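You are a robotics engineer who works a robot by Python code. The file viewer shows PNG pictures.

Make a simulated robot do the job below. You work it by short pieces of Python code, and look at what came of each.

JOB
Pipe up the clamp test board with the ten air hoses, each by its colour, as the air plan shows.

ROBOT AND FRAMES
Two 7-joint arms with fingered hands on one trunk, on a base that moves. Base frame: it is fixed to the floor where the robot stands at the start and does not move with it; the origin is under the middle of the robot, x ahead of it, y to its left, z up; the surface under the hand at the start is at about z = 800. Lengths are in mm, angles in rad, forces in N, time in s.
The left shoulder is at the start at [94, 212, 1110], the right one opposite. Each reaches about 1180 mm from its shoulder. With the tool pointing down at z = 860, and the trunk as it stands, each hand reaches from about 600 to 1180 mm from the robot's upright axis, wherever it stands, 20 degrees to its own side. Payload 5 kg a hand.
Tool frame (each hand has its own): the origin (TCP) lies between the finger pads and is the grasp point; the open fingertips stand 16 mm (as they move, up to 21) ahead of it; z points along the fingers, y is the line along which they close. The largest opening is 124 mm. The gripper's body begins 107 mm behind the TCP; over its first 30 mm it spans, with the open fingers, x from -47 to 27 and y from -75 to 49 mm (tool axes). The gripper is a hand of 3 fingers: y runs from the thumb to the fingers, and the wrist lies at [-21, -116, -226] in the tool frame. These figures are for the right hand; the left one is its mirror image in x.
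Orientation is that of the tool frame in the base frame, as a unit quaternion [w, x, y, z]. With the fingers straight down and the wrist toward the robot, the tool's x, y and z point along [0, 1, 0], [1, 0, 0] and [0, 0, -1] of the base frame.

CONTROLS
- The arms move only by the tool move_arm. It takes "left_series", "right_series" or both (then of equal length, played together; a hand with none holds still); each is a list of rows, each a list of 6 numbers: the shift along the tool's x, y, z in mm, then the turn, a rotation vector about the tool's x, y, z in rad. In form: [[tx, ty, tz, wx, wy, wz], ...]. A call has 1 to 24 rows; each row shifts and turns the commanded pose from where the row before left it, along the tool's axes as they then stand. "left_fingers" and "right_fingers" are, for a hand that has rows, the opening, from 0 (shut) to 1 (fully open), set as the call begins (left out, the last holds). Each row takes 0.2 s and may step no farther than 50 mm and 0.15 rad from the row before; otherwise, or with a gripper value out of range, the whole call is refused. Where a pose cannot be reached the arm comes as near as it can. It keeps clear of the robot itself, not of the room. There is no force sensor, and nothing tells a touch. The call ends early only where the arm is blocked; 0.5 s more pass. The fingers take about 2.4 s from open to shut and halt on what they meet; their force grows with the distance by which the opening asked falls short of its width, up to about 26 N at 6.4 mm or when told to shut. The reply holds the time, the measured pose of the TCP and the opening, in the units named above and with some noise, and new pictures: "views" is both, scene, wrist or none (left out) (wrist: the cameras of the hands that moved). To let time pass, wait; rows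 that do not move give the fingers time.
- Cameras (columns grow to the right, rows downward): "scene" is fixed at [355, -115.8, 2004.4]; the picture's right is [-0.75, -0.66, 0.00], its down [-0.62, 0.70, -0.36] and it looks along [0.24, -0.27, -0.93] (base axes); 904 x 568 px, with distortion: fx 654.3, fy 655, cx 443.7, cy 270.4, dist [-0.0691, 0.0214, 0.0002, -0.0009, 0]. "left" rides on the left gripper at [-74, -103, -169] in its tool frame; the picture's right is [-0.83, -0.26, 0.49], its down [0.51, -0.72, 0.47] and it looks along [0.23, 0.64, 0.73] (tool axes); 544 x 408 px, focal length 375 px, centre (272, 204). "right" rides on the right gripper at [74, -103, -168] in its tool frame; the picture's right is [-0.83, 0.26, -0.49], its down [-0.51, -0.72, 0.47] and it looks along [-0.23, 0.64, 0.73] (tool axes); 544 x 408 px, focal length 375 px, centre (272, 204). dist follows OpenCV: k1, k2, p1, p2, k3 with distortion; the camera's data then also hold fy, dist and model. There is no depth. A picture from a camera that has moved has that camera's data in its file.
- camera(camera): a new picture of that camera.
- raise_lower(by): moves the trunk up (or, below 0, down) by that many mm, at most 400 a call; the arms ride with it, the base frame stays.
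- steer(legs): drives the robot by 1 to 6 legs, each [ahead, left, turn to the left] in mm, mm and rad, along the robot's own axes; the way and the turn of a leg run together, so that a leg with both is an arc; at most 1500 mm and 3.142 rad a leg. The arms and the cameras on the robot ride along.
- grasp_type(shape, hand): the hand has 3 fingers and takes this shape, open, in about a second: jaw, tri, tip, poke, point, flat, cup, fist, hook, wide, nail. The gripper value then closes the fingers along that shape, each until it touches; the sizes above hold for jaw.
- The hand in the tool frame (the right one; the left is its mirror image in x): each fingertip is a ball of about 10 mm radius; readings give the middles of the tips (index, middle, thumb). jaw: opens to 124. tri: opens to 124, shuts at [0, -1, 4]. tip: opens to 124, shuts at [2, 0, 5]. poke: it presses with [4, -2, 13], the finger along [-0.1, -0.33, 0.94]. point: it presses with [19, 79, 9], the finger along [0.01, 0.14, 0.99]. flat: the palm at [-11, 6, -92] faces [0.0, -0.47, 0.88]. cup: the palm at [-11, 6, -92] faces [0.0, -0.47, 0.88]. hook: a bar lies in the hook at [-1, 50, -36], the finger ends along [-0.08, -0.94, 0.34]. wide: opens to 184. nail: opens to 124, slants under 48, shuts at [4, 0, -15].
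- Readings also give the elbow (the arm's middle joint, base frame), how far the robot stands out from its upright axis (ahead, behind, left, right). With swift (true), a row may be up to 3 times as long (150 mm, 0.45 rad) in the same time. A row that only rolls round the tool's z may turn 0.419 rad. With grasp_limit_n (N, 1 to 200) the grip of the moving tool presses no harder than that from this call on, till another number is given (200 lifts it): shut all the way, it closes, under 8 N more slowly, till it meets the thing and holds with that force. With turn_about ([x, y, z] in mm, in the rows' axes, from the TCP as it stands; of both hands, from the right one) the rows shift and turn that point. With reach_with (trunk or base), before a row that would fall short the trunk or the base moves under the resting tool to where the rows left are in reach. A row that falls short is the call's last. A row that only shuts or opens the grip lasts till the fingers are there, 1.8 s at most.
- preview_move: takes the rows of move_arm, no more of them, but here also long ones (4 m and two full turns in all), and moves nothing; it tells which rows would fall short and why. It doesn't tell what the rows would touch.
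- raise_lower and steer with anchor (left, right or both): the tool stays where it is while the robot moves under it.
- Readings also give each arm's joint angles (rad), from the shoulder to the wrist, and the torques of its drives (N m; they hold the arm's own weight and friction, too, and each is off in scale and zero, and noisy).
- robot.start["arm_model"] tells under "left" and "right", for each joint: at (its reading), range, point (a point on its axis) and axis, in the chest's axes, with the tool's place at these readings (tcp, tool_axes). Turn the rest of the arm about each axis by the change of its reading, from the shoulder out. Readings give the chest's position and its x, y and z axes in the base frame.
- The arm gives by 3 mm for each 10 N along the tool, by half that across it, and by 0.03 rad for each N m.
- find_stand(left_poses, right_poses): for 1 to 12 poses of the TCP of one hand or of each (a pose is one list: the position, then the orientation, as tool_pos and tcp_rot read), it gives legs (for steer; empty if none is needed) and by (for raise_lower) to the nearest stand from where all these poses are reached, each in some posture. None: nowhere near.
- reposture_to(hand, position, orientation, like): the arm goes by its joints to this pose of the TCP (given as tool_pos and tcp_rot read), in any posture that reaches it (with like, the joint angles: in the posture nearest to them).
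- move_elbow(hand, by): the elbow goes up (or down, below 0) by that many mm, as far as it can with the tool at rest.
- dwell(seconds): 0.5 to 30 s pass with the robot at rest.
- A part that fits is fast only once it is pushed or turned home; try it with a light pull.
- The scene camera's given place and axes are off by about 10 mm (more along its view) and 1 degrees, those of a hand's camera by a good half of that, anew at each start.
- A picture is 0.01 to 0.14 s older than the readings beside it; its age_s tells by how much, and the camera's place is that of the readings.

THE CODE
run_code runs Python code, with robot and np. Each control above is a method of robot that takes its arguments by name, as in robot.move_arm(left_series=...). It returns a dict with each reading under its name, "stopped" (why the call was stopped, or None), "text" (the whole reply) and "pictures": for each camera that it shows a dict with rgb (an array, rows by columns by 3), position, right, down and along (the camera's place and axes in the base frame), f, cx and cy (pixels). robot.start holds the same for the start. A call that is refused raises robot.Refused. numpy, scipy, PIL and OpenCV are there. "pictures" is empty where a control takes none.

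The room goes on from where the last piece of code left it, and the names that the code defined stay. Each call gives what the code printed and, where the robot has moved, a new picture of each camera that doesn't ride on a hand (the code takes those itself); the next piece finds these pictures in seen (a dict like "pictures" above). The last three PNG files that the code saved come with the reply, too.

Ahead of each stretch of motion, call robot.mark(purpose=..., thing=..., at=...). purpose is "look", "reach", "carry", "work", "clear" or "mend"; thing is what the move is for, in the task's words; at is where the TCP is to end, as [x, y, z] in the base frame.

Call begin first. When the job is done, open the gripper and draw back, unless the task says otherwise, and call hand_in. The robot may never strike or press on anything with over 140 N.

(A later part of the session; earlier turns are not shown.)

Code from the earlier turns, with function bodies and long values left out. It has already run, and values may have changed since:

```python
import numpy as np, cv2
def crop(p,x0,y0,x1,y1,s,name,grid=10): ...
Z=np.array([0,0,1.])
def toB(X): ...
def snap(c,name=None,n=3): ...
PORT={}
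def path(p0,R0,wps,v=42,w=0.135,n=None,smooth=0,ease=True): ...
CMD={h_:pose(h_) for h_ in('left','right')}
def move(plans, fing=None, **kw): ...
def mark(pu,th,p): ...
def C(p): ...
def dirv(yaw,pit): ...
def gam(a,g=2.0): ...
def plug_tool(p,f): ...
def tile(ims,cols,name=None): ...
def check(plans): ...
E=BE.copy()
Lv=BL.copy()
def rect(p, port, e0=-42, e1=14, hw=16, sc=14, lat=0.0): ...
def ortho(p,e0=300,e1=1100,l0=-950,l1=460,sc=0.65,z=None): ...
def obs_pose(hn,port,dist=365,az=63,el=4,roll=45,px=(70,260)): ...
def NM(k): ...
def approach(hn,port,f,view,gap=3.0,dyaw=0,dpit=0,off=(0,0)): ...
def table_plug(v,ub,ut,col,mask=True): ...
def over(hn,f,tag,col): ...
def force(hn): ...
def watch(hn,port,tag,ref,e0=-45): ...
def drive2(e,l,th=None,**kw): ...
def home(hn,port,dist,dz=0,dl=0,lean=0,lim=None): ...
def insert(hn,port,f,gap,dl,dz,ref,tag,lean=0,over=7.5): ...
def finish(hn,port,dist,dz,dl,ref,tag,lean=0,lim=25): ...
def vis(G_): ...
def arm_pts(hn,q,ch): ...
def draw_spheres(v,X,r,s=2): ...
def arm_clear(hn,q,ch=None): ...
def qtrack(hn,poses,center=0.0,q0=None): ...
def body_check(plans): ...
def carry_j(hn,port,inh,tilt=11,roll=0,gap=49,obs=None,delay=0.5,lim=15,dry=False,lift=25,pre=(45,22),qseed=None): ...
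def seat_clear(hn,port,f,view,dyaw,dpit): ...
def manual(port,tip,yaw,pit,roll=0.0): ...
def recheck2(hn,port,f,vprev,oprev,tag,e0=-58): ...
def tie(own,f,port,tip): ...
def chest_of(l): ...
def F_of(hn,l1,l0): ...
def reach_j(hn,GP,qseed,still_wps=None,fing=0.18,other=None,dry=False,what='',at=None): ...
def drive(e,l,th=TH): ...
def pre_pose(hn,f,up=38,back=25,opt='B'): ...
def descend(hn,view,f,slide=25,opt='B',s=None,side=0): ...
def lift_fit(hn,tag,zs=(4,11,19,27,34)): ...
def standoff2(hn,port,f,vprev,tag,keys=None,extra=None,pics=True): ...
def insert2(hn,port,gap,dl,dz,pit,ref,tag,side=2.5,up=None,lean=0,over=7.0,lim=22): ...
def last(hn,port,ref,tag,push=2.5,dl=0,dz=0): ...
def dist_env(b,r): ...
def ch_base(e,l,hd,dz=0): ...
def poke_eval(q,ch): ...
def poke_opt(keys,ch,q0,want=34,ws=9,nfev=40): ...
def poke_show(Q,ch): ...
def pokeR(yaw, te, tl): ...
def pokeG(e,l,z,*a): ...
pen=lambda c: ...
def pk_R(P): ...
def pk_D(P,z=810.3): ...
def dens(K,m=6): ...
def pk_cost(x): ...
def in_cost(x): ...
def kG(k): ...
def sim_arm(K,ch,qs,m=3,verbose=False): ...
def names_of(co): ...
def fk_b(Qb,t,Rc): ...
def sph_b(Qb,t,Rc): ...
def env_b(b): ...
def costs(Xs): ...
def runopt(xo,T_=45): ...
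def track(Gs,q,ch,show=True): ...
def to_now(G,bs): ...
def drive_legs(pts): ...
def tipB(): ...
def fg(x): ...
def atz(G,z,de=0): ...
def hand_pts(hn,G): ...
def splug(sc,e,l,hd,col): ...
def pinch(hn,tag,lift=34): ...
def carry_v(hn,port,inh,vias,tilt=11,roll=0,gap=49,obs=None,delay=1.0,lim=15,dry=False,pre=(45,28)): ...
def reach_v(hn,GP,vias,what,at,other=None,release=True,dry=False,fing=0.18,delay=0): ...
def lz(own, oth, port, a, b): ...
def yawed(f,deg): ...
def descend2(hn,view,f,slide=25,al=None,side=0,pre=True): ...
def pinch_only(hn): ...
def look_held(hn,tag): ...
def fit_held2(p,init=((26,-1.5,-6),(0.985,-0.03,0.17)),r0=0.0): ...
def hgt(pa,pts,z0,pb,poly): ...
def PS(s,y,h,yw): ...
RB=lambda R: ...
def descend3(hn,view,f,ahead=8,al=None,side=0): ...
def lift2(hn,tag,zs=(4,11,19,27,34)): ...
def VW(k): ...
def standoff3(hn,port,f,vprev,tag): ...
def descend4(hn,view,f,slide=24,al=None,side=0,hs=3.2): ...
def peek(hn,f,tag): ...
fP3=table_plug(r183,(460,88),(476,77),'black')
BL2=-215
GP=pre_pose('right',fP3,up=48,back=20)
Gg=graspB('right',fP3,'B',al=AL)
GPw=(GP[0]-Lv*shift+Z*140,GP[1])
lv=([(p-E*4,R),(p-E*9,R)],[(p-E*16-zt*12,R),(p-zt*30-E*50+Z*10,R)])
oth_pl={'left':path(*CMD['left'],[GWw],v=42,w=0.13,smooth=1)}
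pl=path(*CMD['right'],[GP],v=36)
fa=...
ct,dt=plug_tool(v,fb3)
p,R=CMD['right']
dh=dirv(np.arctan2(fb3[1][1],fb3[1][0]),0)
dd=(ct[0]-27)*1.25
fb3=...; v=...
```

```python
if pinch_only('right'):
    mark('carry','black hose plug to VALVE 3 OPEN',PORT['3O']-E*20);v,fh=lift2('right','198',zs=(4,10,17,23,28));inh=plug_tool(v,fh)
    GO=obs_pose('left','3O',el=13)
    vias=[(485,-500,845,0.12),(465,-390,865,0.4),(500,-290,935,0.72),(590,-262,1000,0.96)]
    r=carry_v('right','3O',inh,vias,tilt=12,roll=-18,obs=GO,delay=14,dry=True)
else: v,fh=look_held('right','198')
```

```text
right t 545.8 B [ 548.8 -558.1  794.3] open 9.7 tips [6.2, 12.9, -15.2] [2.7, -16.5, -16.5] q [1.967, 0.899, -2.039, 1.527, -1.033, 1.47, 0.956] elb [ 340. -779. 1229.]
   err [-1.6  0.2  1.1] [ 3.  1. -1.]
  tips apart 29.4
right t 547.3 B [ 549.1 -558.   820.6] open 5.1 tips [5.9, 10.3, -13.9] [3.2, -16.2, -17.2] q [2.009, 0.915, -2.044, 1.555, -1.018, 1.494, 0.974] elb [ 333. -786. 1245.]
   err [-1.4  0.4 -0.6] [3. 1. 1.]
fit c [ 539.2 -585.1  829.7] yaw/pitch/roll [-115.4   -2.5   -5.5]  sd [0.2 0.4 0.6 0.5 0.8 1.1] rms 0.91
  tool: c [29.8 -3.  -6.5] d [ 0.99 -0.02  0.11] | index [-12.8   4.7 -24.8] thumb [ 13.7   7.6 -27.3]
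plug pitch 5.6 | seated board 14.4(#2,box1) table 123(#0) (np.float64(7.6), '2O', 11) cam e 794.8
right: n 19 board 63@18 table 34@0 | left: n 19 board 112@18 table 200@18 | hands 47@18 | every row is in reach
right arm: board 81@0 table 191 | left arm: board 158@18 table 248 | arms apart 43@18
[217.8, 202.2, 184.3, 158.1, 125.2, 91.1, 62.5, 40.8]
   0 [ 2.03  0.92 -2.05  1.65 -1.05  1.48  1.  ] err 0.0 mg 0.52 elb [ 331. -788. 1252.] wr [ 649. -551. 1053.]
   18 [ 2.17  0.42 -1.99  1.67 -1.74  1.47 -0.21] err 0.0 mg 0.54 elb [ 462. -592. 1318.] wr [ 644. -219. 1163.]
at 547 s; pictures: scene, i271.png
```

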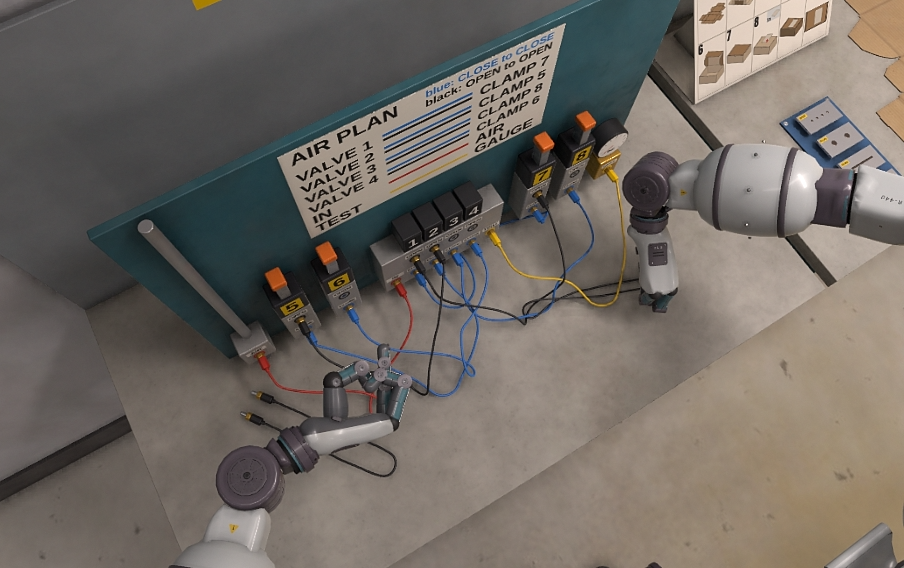

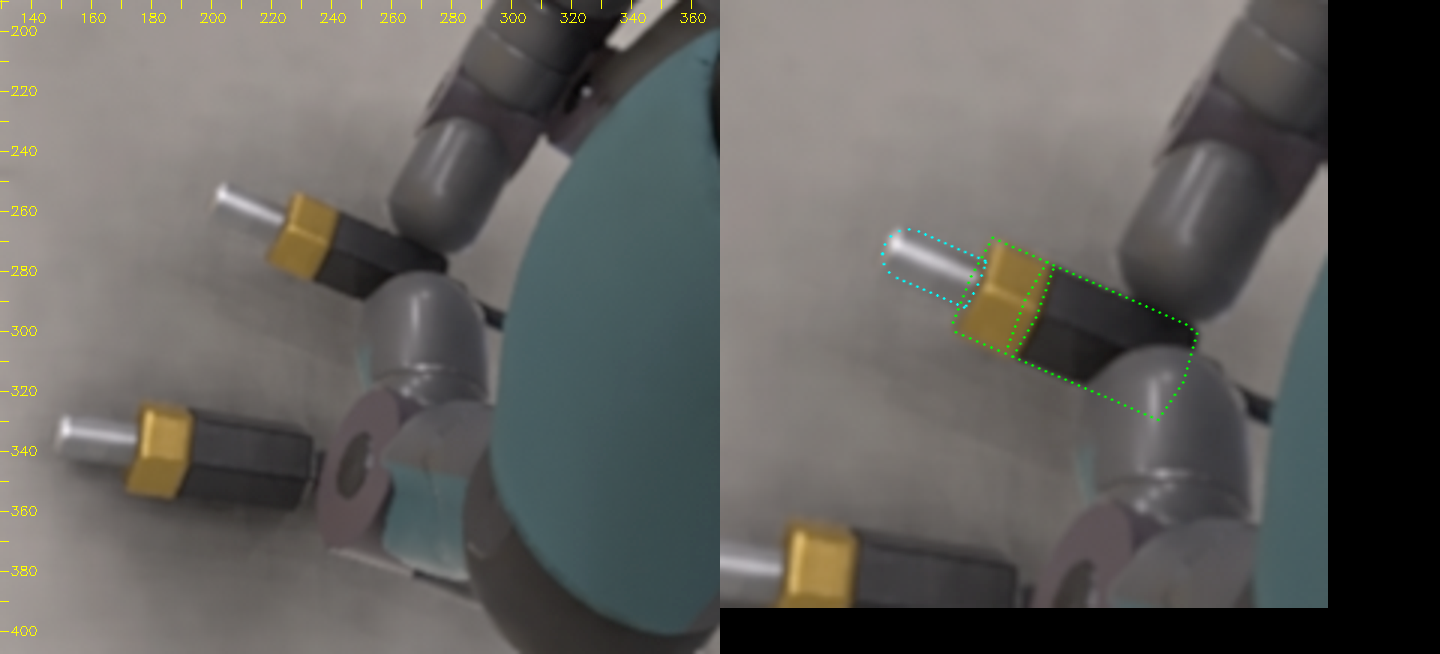

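```python
vias=[(490,-500,843,0.12),(475,-390,862,0.4),(510,-295,930,0.72),(595,-262,990,0.96)]
r=carry_v('right','3O',inh,vias,tilt=10,roll=-18,obs=GO,delay=13)
own,oth,f2=standoff3('right','3O',fh,v,'199')
```

```text
plug pitch 3.6 | seated board 12.5(#19,box0) table 124(#0) (np.float64(8.5), '2O', 11) cam e 801.6
right: n 19 board 61@18 table 33@0 | left: n 18 board 112@17 table 200@17 | hands 50@17 | every row is in reach
right arm: board 80@0 table 190 | left arm: board 158@18 table 248 | arms apart 48@18
[208.7, 194.6, 178.5, 155.2, 123.7, 90.3, 62.1, 40.5]
   0 [ 2.03  0.92 -2.05  1.64 -1.05  1.48  1.  ] err 0.0 mg 0.52 elb [ 332. -787. 1251.] wr [ 650. -551. 1053.]
   18 [ 2.16  0.42 -1.98  1.65 -1.71  1.48 -0.25] err 0.0 mg 0.53 elb [ 463. -590. 1317.] wr [ 652. -219. 1166.]
right t 551.5 B [ 709.9 -259.8  923.8] open 4.3 tips [7.4, 11.4, -13.4] [2.6, -15.2, -17.4] q [2.157, 0.421, -1.977, 1.653, -1.705, 1.485, -0.248] elb [ 462. -592. 1318.]
   err [-2.   1.4  1. ] [2. 2. 1.]
left t 551.5 B [ 664.4 -152.  1062.2] open 0.0 tips [-5.1, 0.7, 4.0] [-8.2, -3.9, -49.7] q [1.593, 1.038, -1.377, 1.906, -0.415, 0.562, -0.134] elb [ 266.  393. 1156.]
   err [-1.  -2.2  1.7] [-2.  4.  2.]
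R199 3O [-1.3 -2.1] 0.33; 4O [-0.9 -2.1] 0.33
R199 ['3O', '4O'] dv [-0.7  0.4 -0.5  1.2  0.9  0.4] res 0.09
L199 3O [-3.5 -1.3] 0.25; 4O [-2.2 -1.8] 0.39
L199 ['3O', '4O'] dv [ 0.9  0.7 -0.5  0.1  0.2  3.5] res 0.54
fit c [ 739.5 -260.6  936. ] yaw/pitch/roll [ 0.4  4.9 13.6]  sd [0.  0.1 0.1 0.2 0.3 0.7] rms 1.11
  tip rel. port [-36.8   1.3   1.6] r0 14.0
  tool: c [30.8 -2.4 -5.8] d [ 0.99 -0.04  0.09] | index [-13.9   1.2 -24.5] thumb [ 10.4  12.9 -28.6]
at 551 s; pictures: scene, i272.png, i273.png, i274.png
```

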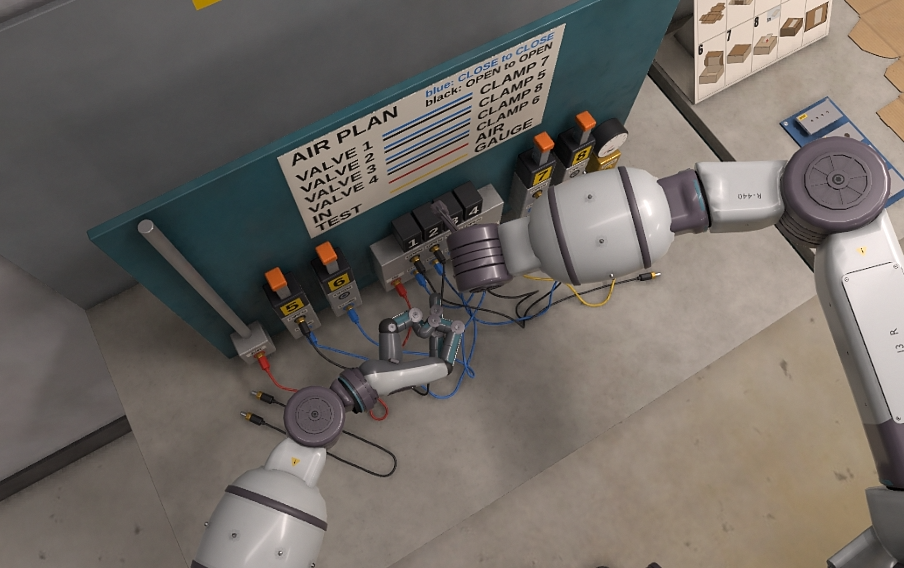

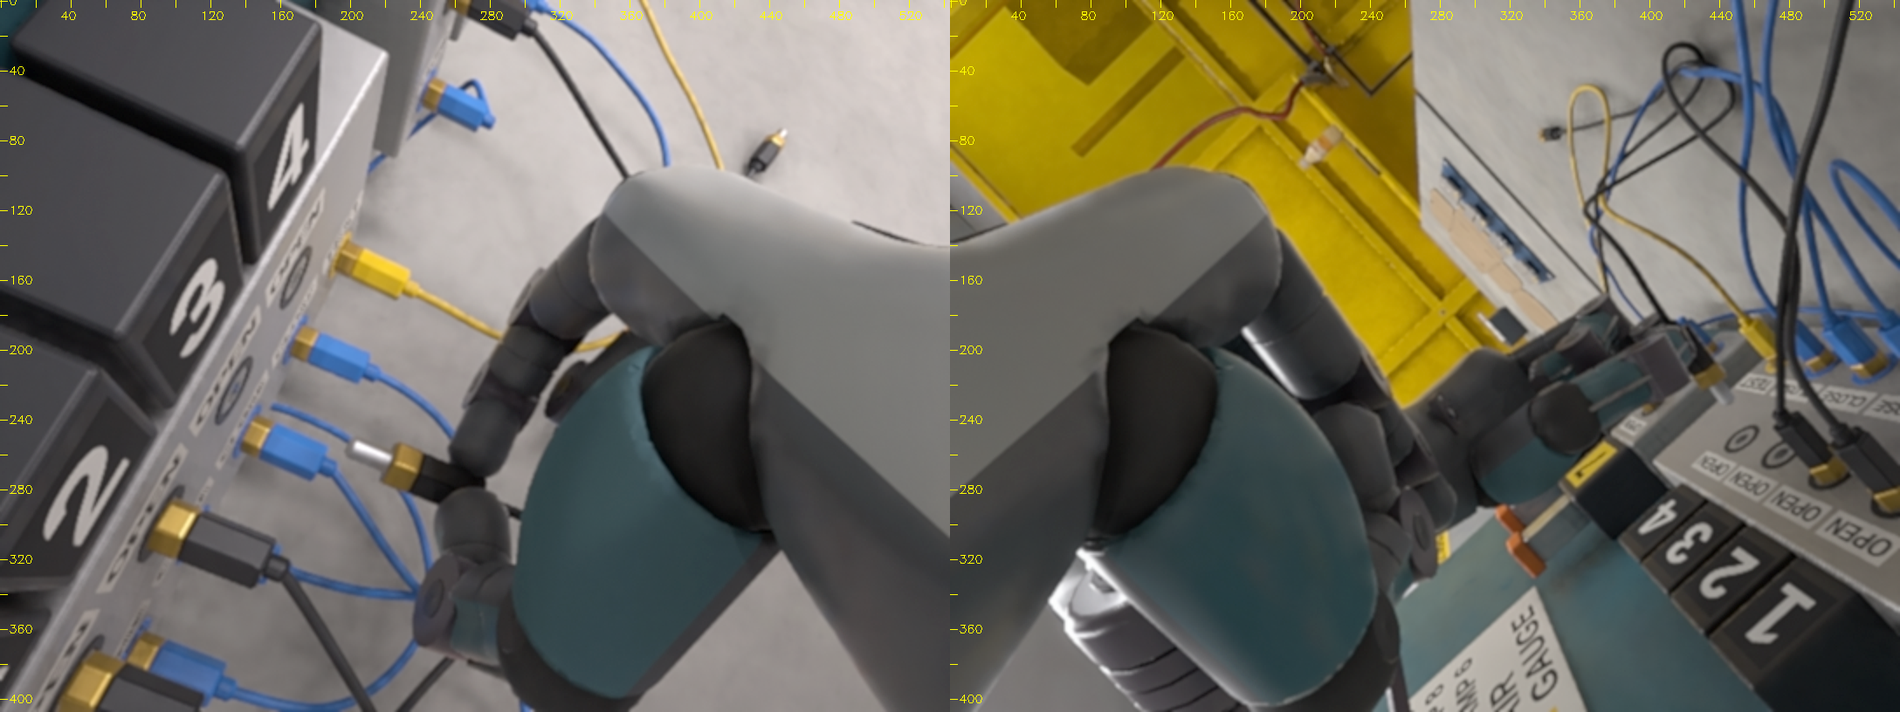

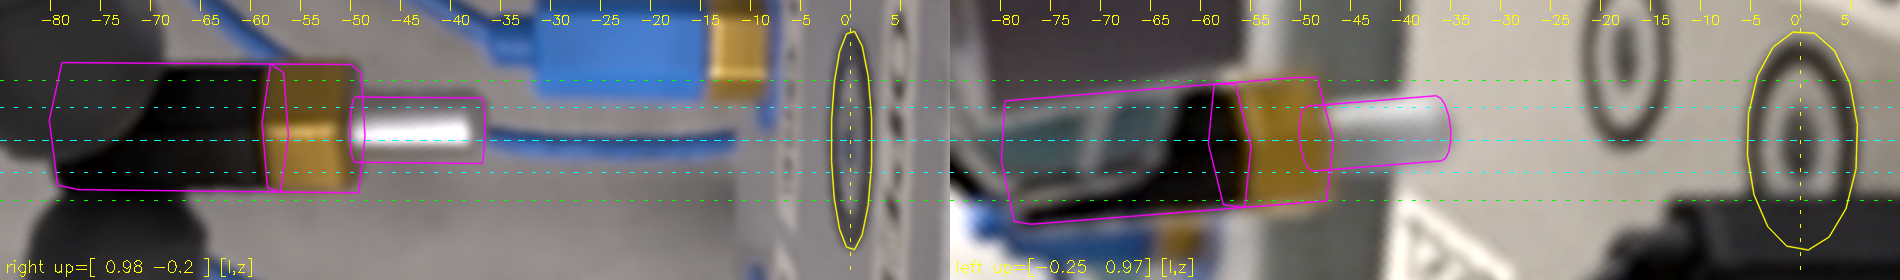

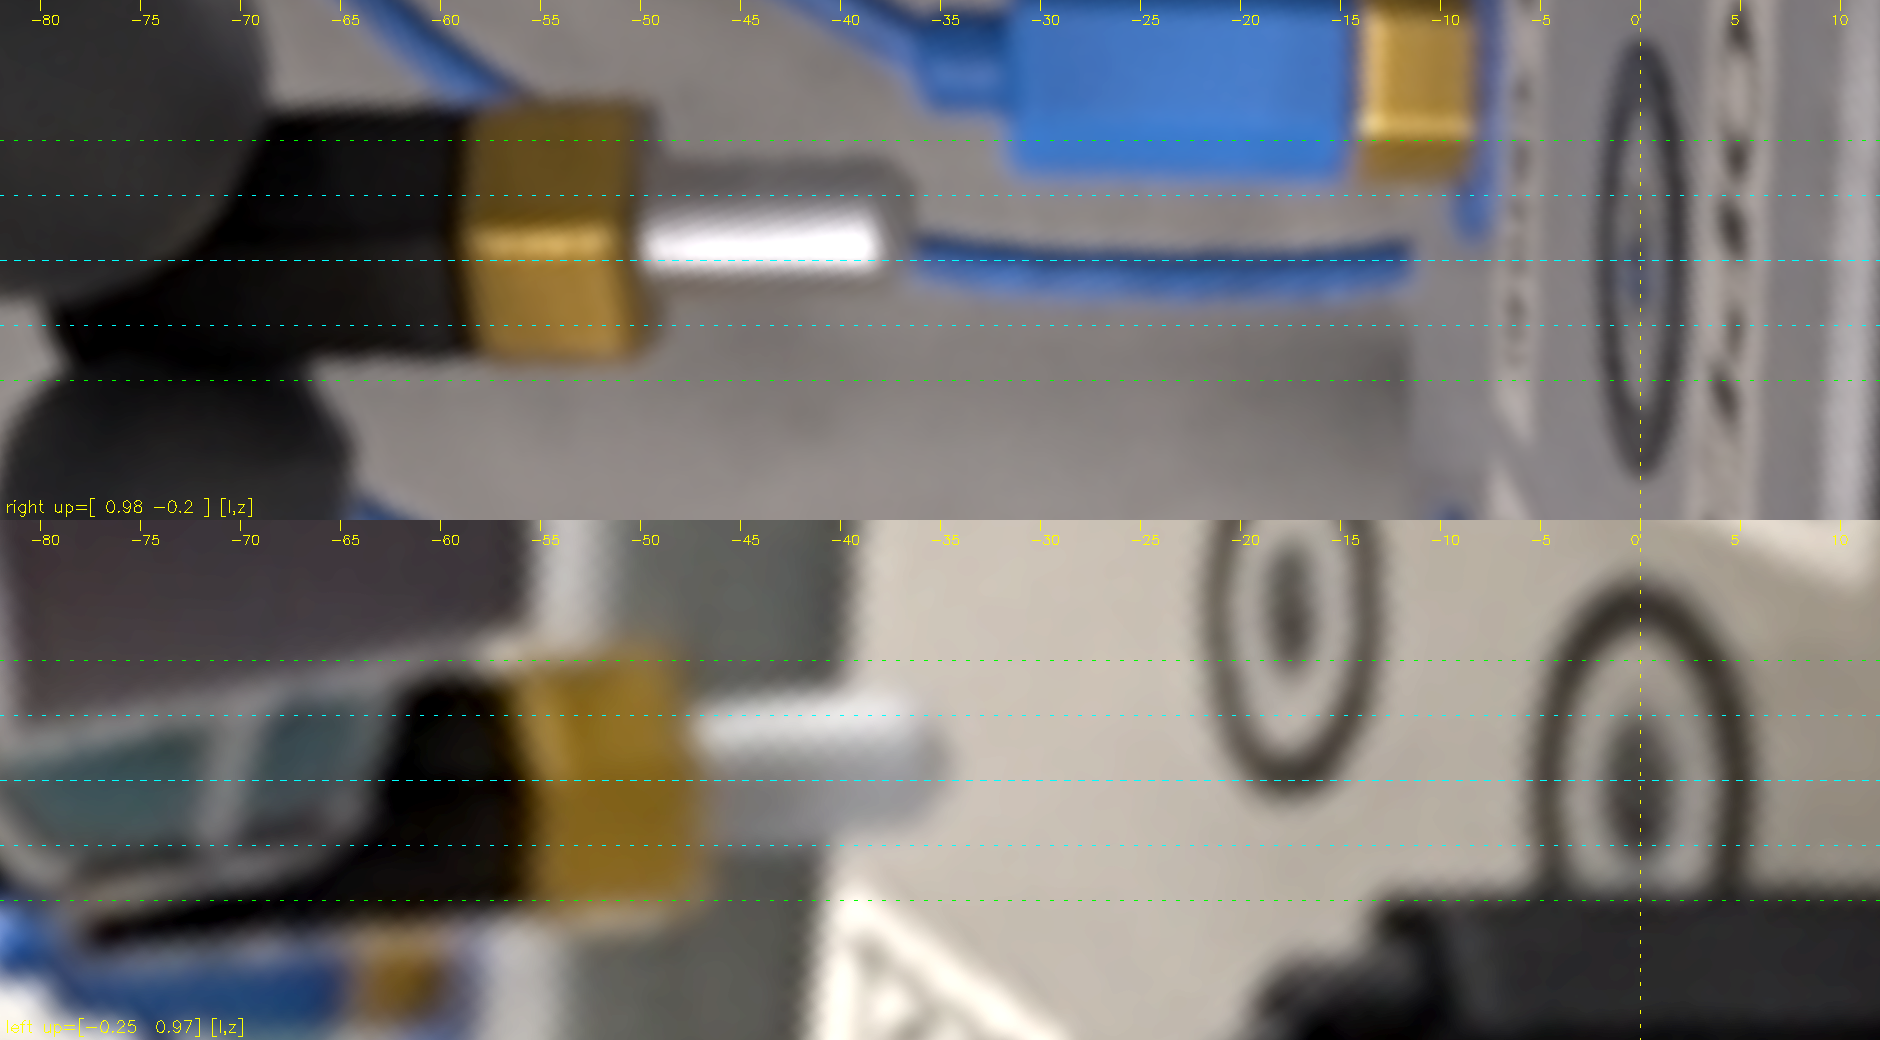

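```python
l_,z_=lz(own,oth,'3O',1.8,1.9)
f2=manual('3O',(-36.3,l_,z_),1.8,5.2,f2[2])
seat_clear('right','3O',f2,own,-3.8,-1.6)
approach('right','3O',f2,own,gap=6.0,dyaw=-3.8,dpit=-1.6,off=(0,-0.4))
own2,oth2,fb=recheck2('right','3O',f2,own,oth,'200');oth2['mate']=own2
```

```text
l,z [2.36 2.57]
seated: board 5.5(#19,box0) table 124(#0) (np.float64(7.6), '2O', 11) cam e 807.8
right t 552.6 B [ 740.2 -258.7  922.2] open 4.3 tips [7.4, 11.4, -13.4] [2.6, -15.2, -17.4] q [2.152, 0.386, -1.955, 1.538, -1.662, 1.515, -0.274] elb [ 472. -575. 1302.]
   err [-1.7  2.   1.2] [ 2. -5. -4.]
  by readings [-6.1 -1.2 -1.8]
  watcher shift [1.3  0.33] 2002 hand de,dz [2.55 1.06] corr 0.19
  ring edge-on e,y,contrast [3.4  2.5  0.41]
at 553 s; pictures: scene, i275.png
```

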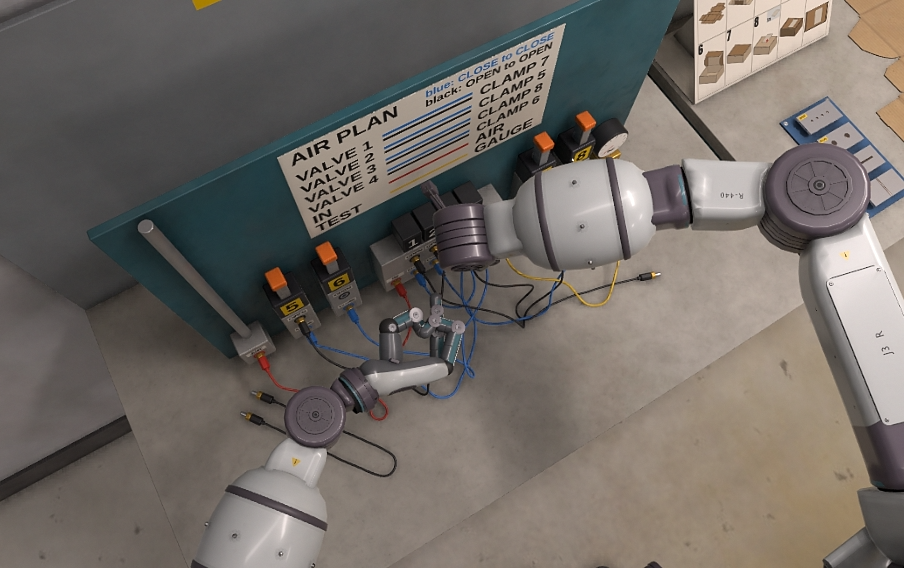

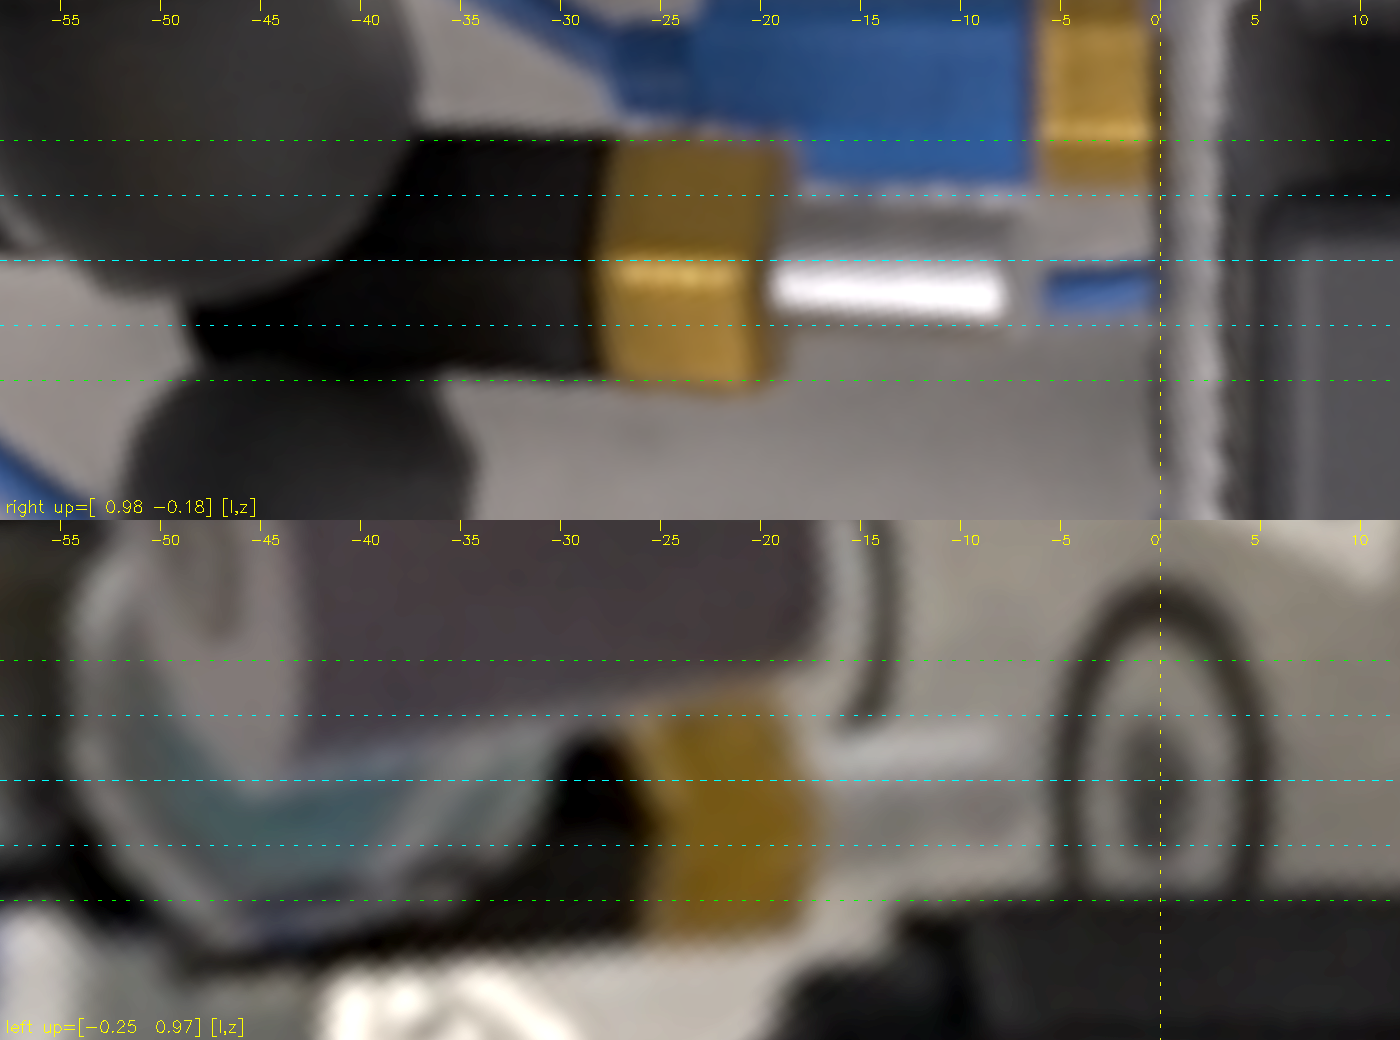

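```python
def ry(p_,port,X):
    c=C(p_)['position'];n=np.cross(PORT[port]-c,E);n/=np.linalg.norm(n);n*=np.sign(n@Lv);w=np.cross(n,E)
    t=((PORT[port]-c)@w)/((X-c)@w);Y=c+(X-c)*t-PORT[port];return round(260-20*(Y@n),1)
X=PORT['3C']-E*4+Z*6
print(ry(own,'3O',X),ry(own2,'3O',X))
tile([gam(rect(own,'3O',-20,12,16,20),1.3),gam(rect(own2,'3O',-20,12,16,20),1.3)],2)
```

```text
90.8 104.5
at 553 s; pictures: i276.png
```

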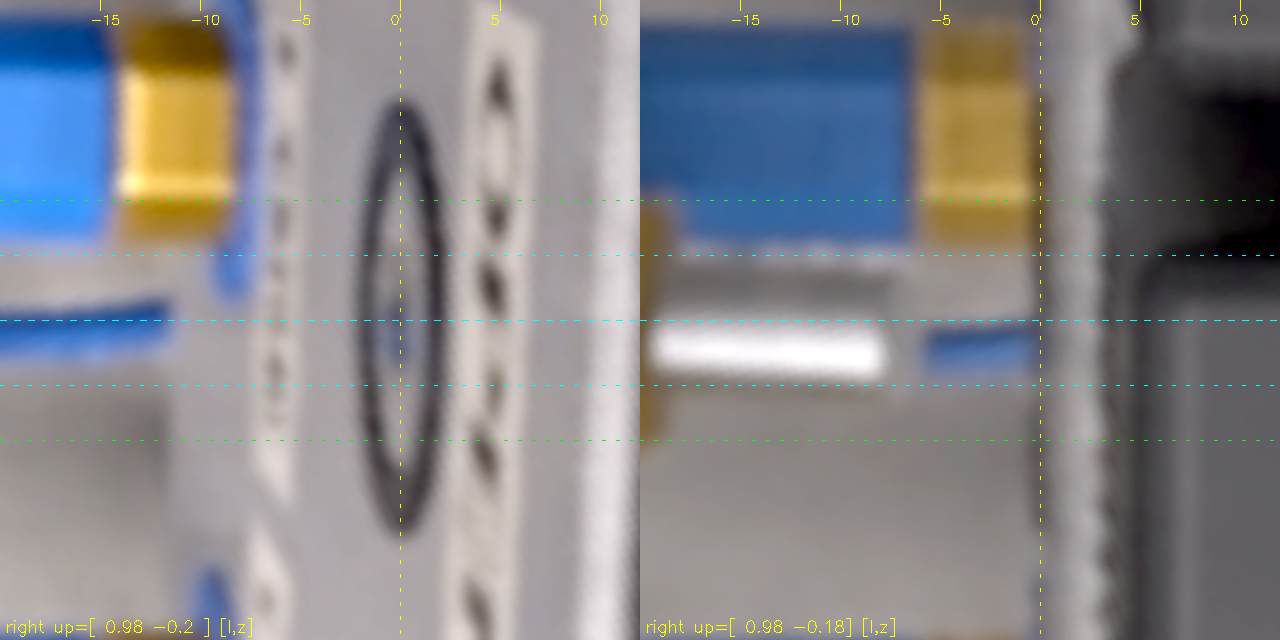

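```python
insert2('right','3O',6.0,1.4,0.0,3.6,oth2,'201',side=2.2,over=9.0)
```

```text
right t 553.8 B [ 752.1 -257.8  922.5] open 3.8 tips [7.4, 11.4, -13.4] [2.6, -15.2, -17.4] q [2.147, 0.372, -1.953, 1.503, -1.662, 1.513, -0.295] elb [ 474. -569. 1301.]
   err [-1.3  0.7  1.1] [ 1. -5. -2.]
hand pushes with [ 4.   0.3 -0.8] res [-0.1  0.2  0.1  0.1  0.5 -0.1  0.9] | full [ 4.5  0.6 -0.9] [-0.16  0.04  0.06]
right t 555.3 B [ 765.9 -257.6  924.2] open 3.1 tips [6.0, 12.5, -13.2] [-1.5, -14.3, -17.2] q [2.142, 0.354, -1.948, 1.45, -1.658, 1.515, -0.326] elb [ 475. -558. 1298.]
   err [-4.7 -0.6  1.7] [-0. -5. -5.]
hand pushes with [11.6  4.3 -0.8] res [-0.2 -0.4  0.1  0.2  0.3  0.1  1.1] | full [11.7  3.3 -0.5] [ 0.21 -0.02  0.15]
  camera e 813.9
at 555 s; pictures: scene, i277.png
```

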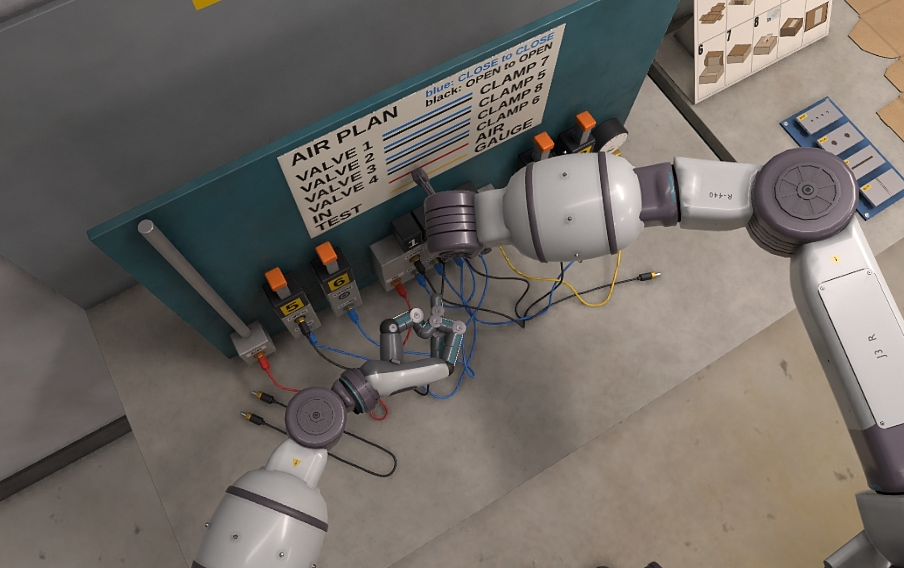

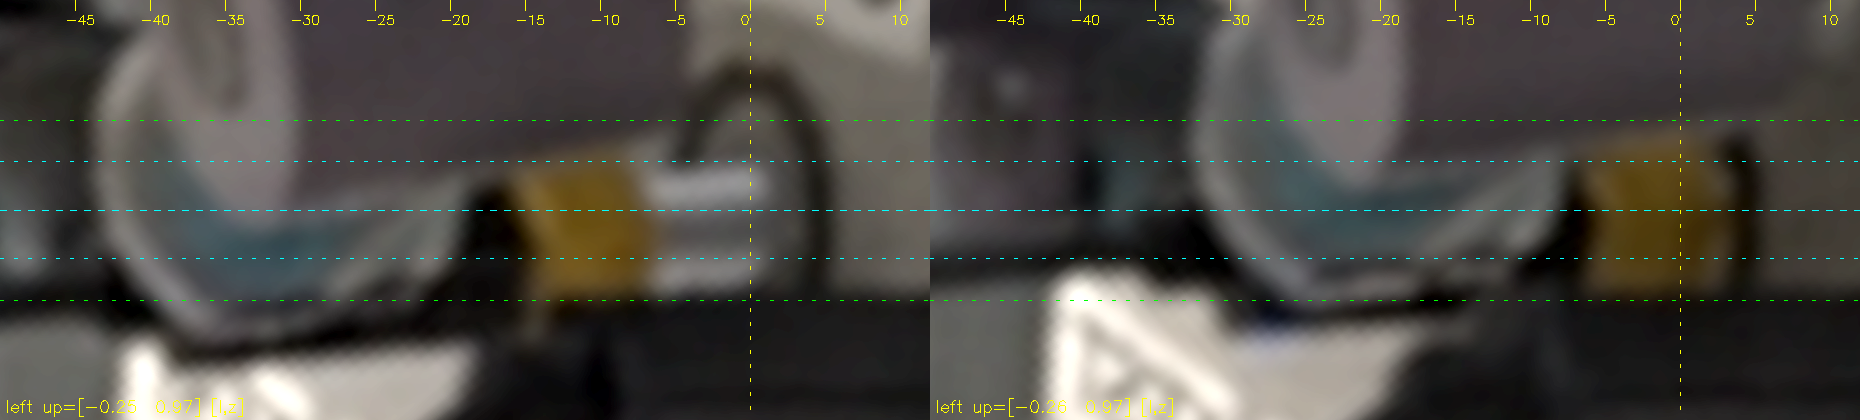

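```python
home('right','3O',3.5,lean=0.9)
im=watch('right','3O','202',oth2,e0=-50);tile([im],1)
```

```text
right t 555.7 B [ 766.3 -257.4  924. ] open 3.1 tips [6.0, 12.5, -13.2] [-1.3, -13.2, -17.7] q [2.14, 0.358, -1.95, 1.454, -1.67, 1.503, -0.323] elb [ 477. -563. 1300.]
   err [-8.  -0.3  1.5] [ 5. -4. -0.]
hand pushes with [18.   6.  -1.2] res [-0.3 -0.   0.4  0.1  0.2  0.   0.6] | full [18.1  5.7 -1.2] [ 0.04 -0.    0.07]
  camera e 811.2
at 556 s; pictures: scene, i278.png
```

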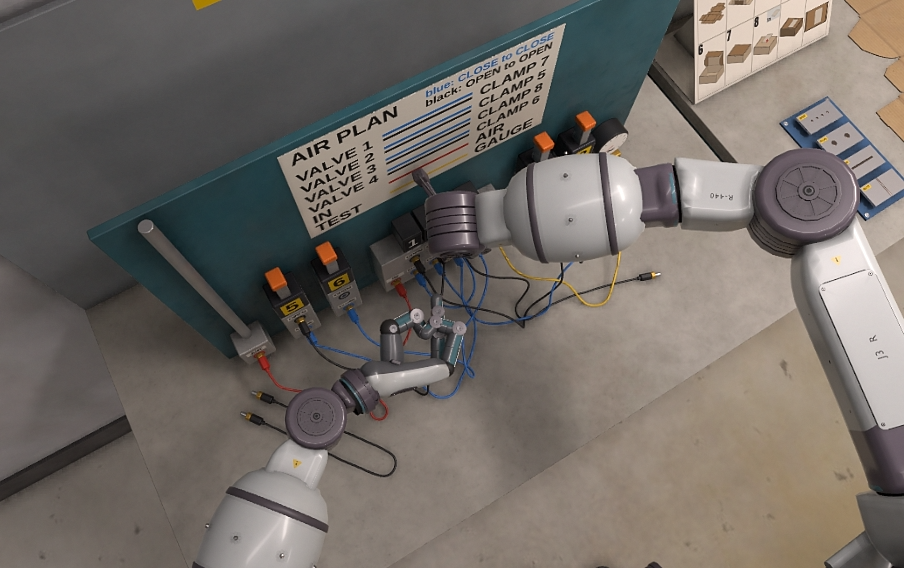

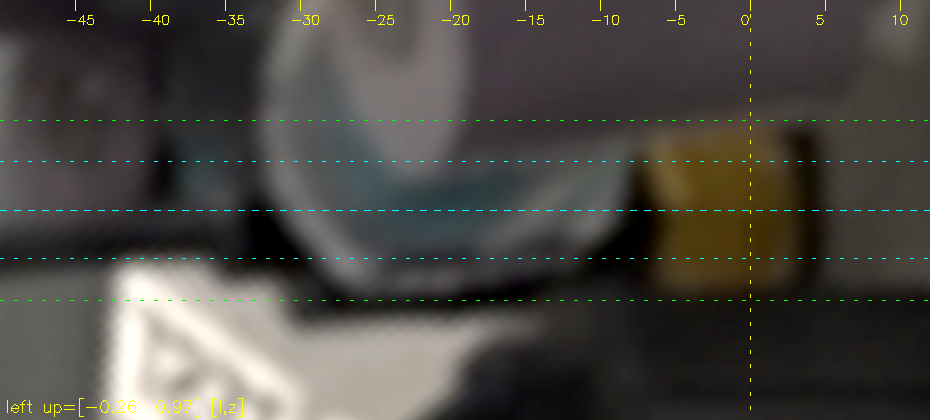

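```python
last('right','3O',oth2,'203',push=0)
hn='right';p,R=CMD[hn];zt=R[:,2];mark('clear','black hose plug',p-zt*24-E*20)
move({hn:[(p+E*2,R),(p+E*2,R),(p-zt*9+E*1,R),(p-zt*18-E*6,R),(p-zt*22-E*20,R)]},{hn:0.18})
o3=snap('right','R203',n=7);o3['dv']=own2['dv'].copy();print(toB(C(o3)['position']).round(1))
tile([gam(rect(o3,'3O',-45,12,55,14),1.3),gam(crop(o3,150,100,400,408,3,None,10),1.3)],2)
```

```text
right t 556.5 B [ 763.6 -258.   923.9] open 3.3 tips [6.0, 12.5, -13.2] [1.0, -13.7, -16.6] q [2.143, 0.365, -1.948, 1.477, -1.676, 1.504, -0.307] elb [ 478. -565. 1300.]
   err [ 1.3 -0.9  1.4] [ 5. -6.  1.]
hand pushes with [-8.3  3.  -2.9] res [-0.1 -0.2  0.1 -0.3  0.8 -0.1  1.3] | full [-9.3  2.  -2.8] [ 0.11 -0.35  0.24]
right t 558.1 B [ 739.4 -262.9  943.8] open 23.4 tips [5.4, 21.5, -13.7] [3.4, -22.5, -17.1] q [2.169, 0.401, -1.948, 1.564, -1.663, 1.522, -0.271] elb [ 466. -580. 1317.]
   err [1.1 0.7 0.7] [ 2. -2.  2.]
[ 784.2 -228.5 1149.3]
at 558 s; pictures: scene, i279.png, i280.png
```

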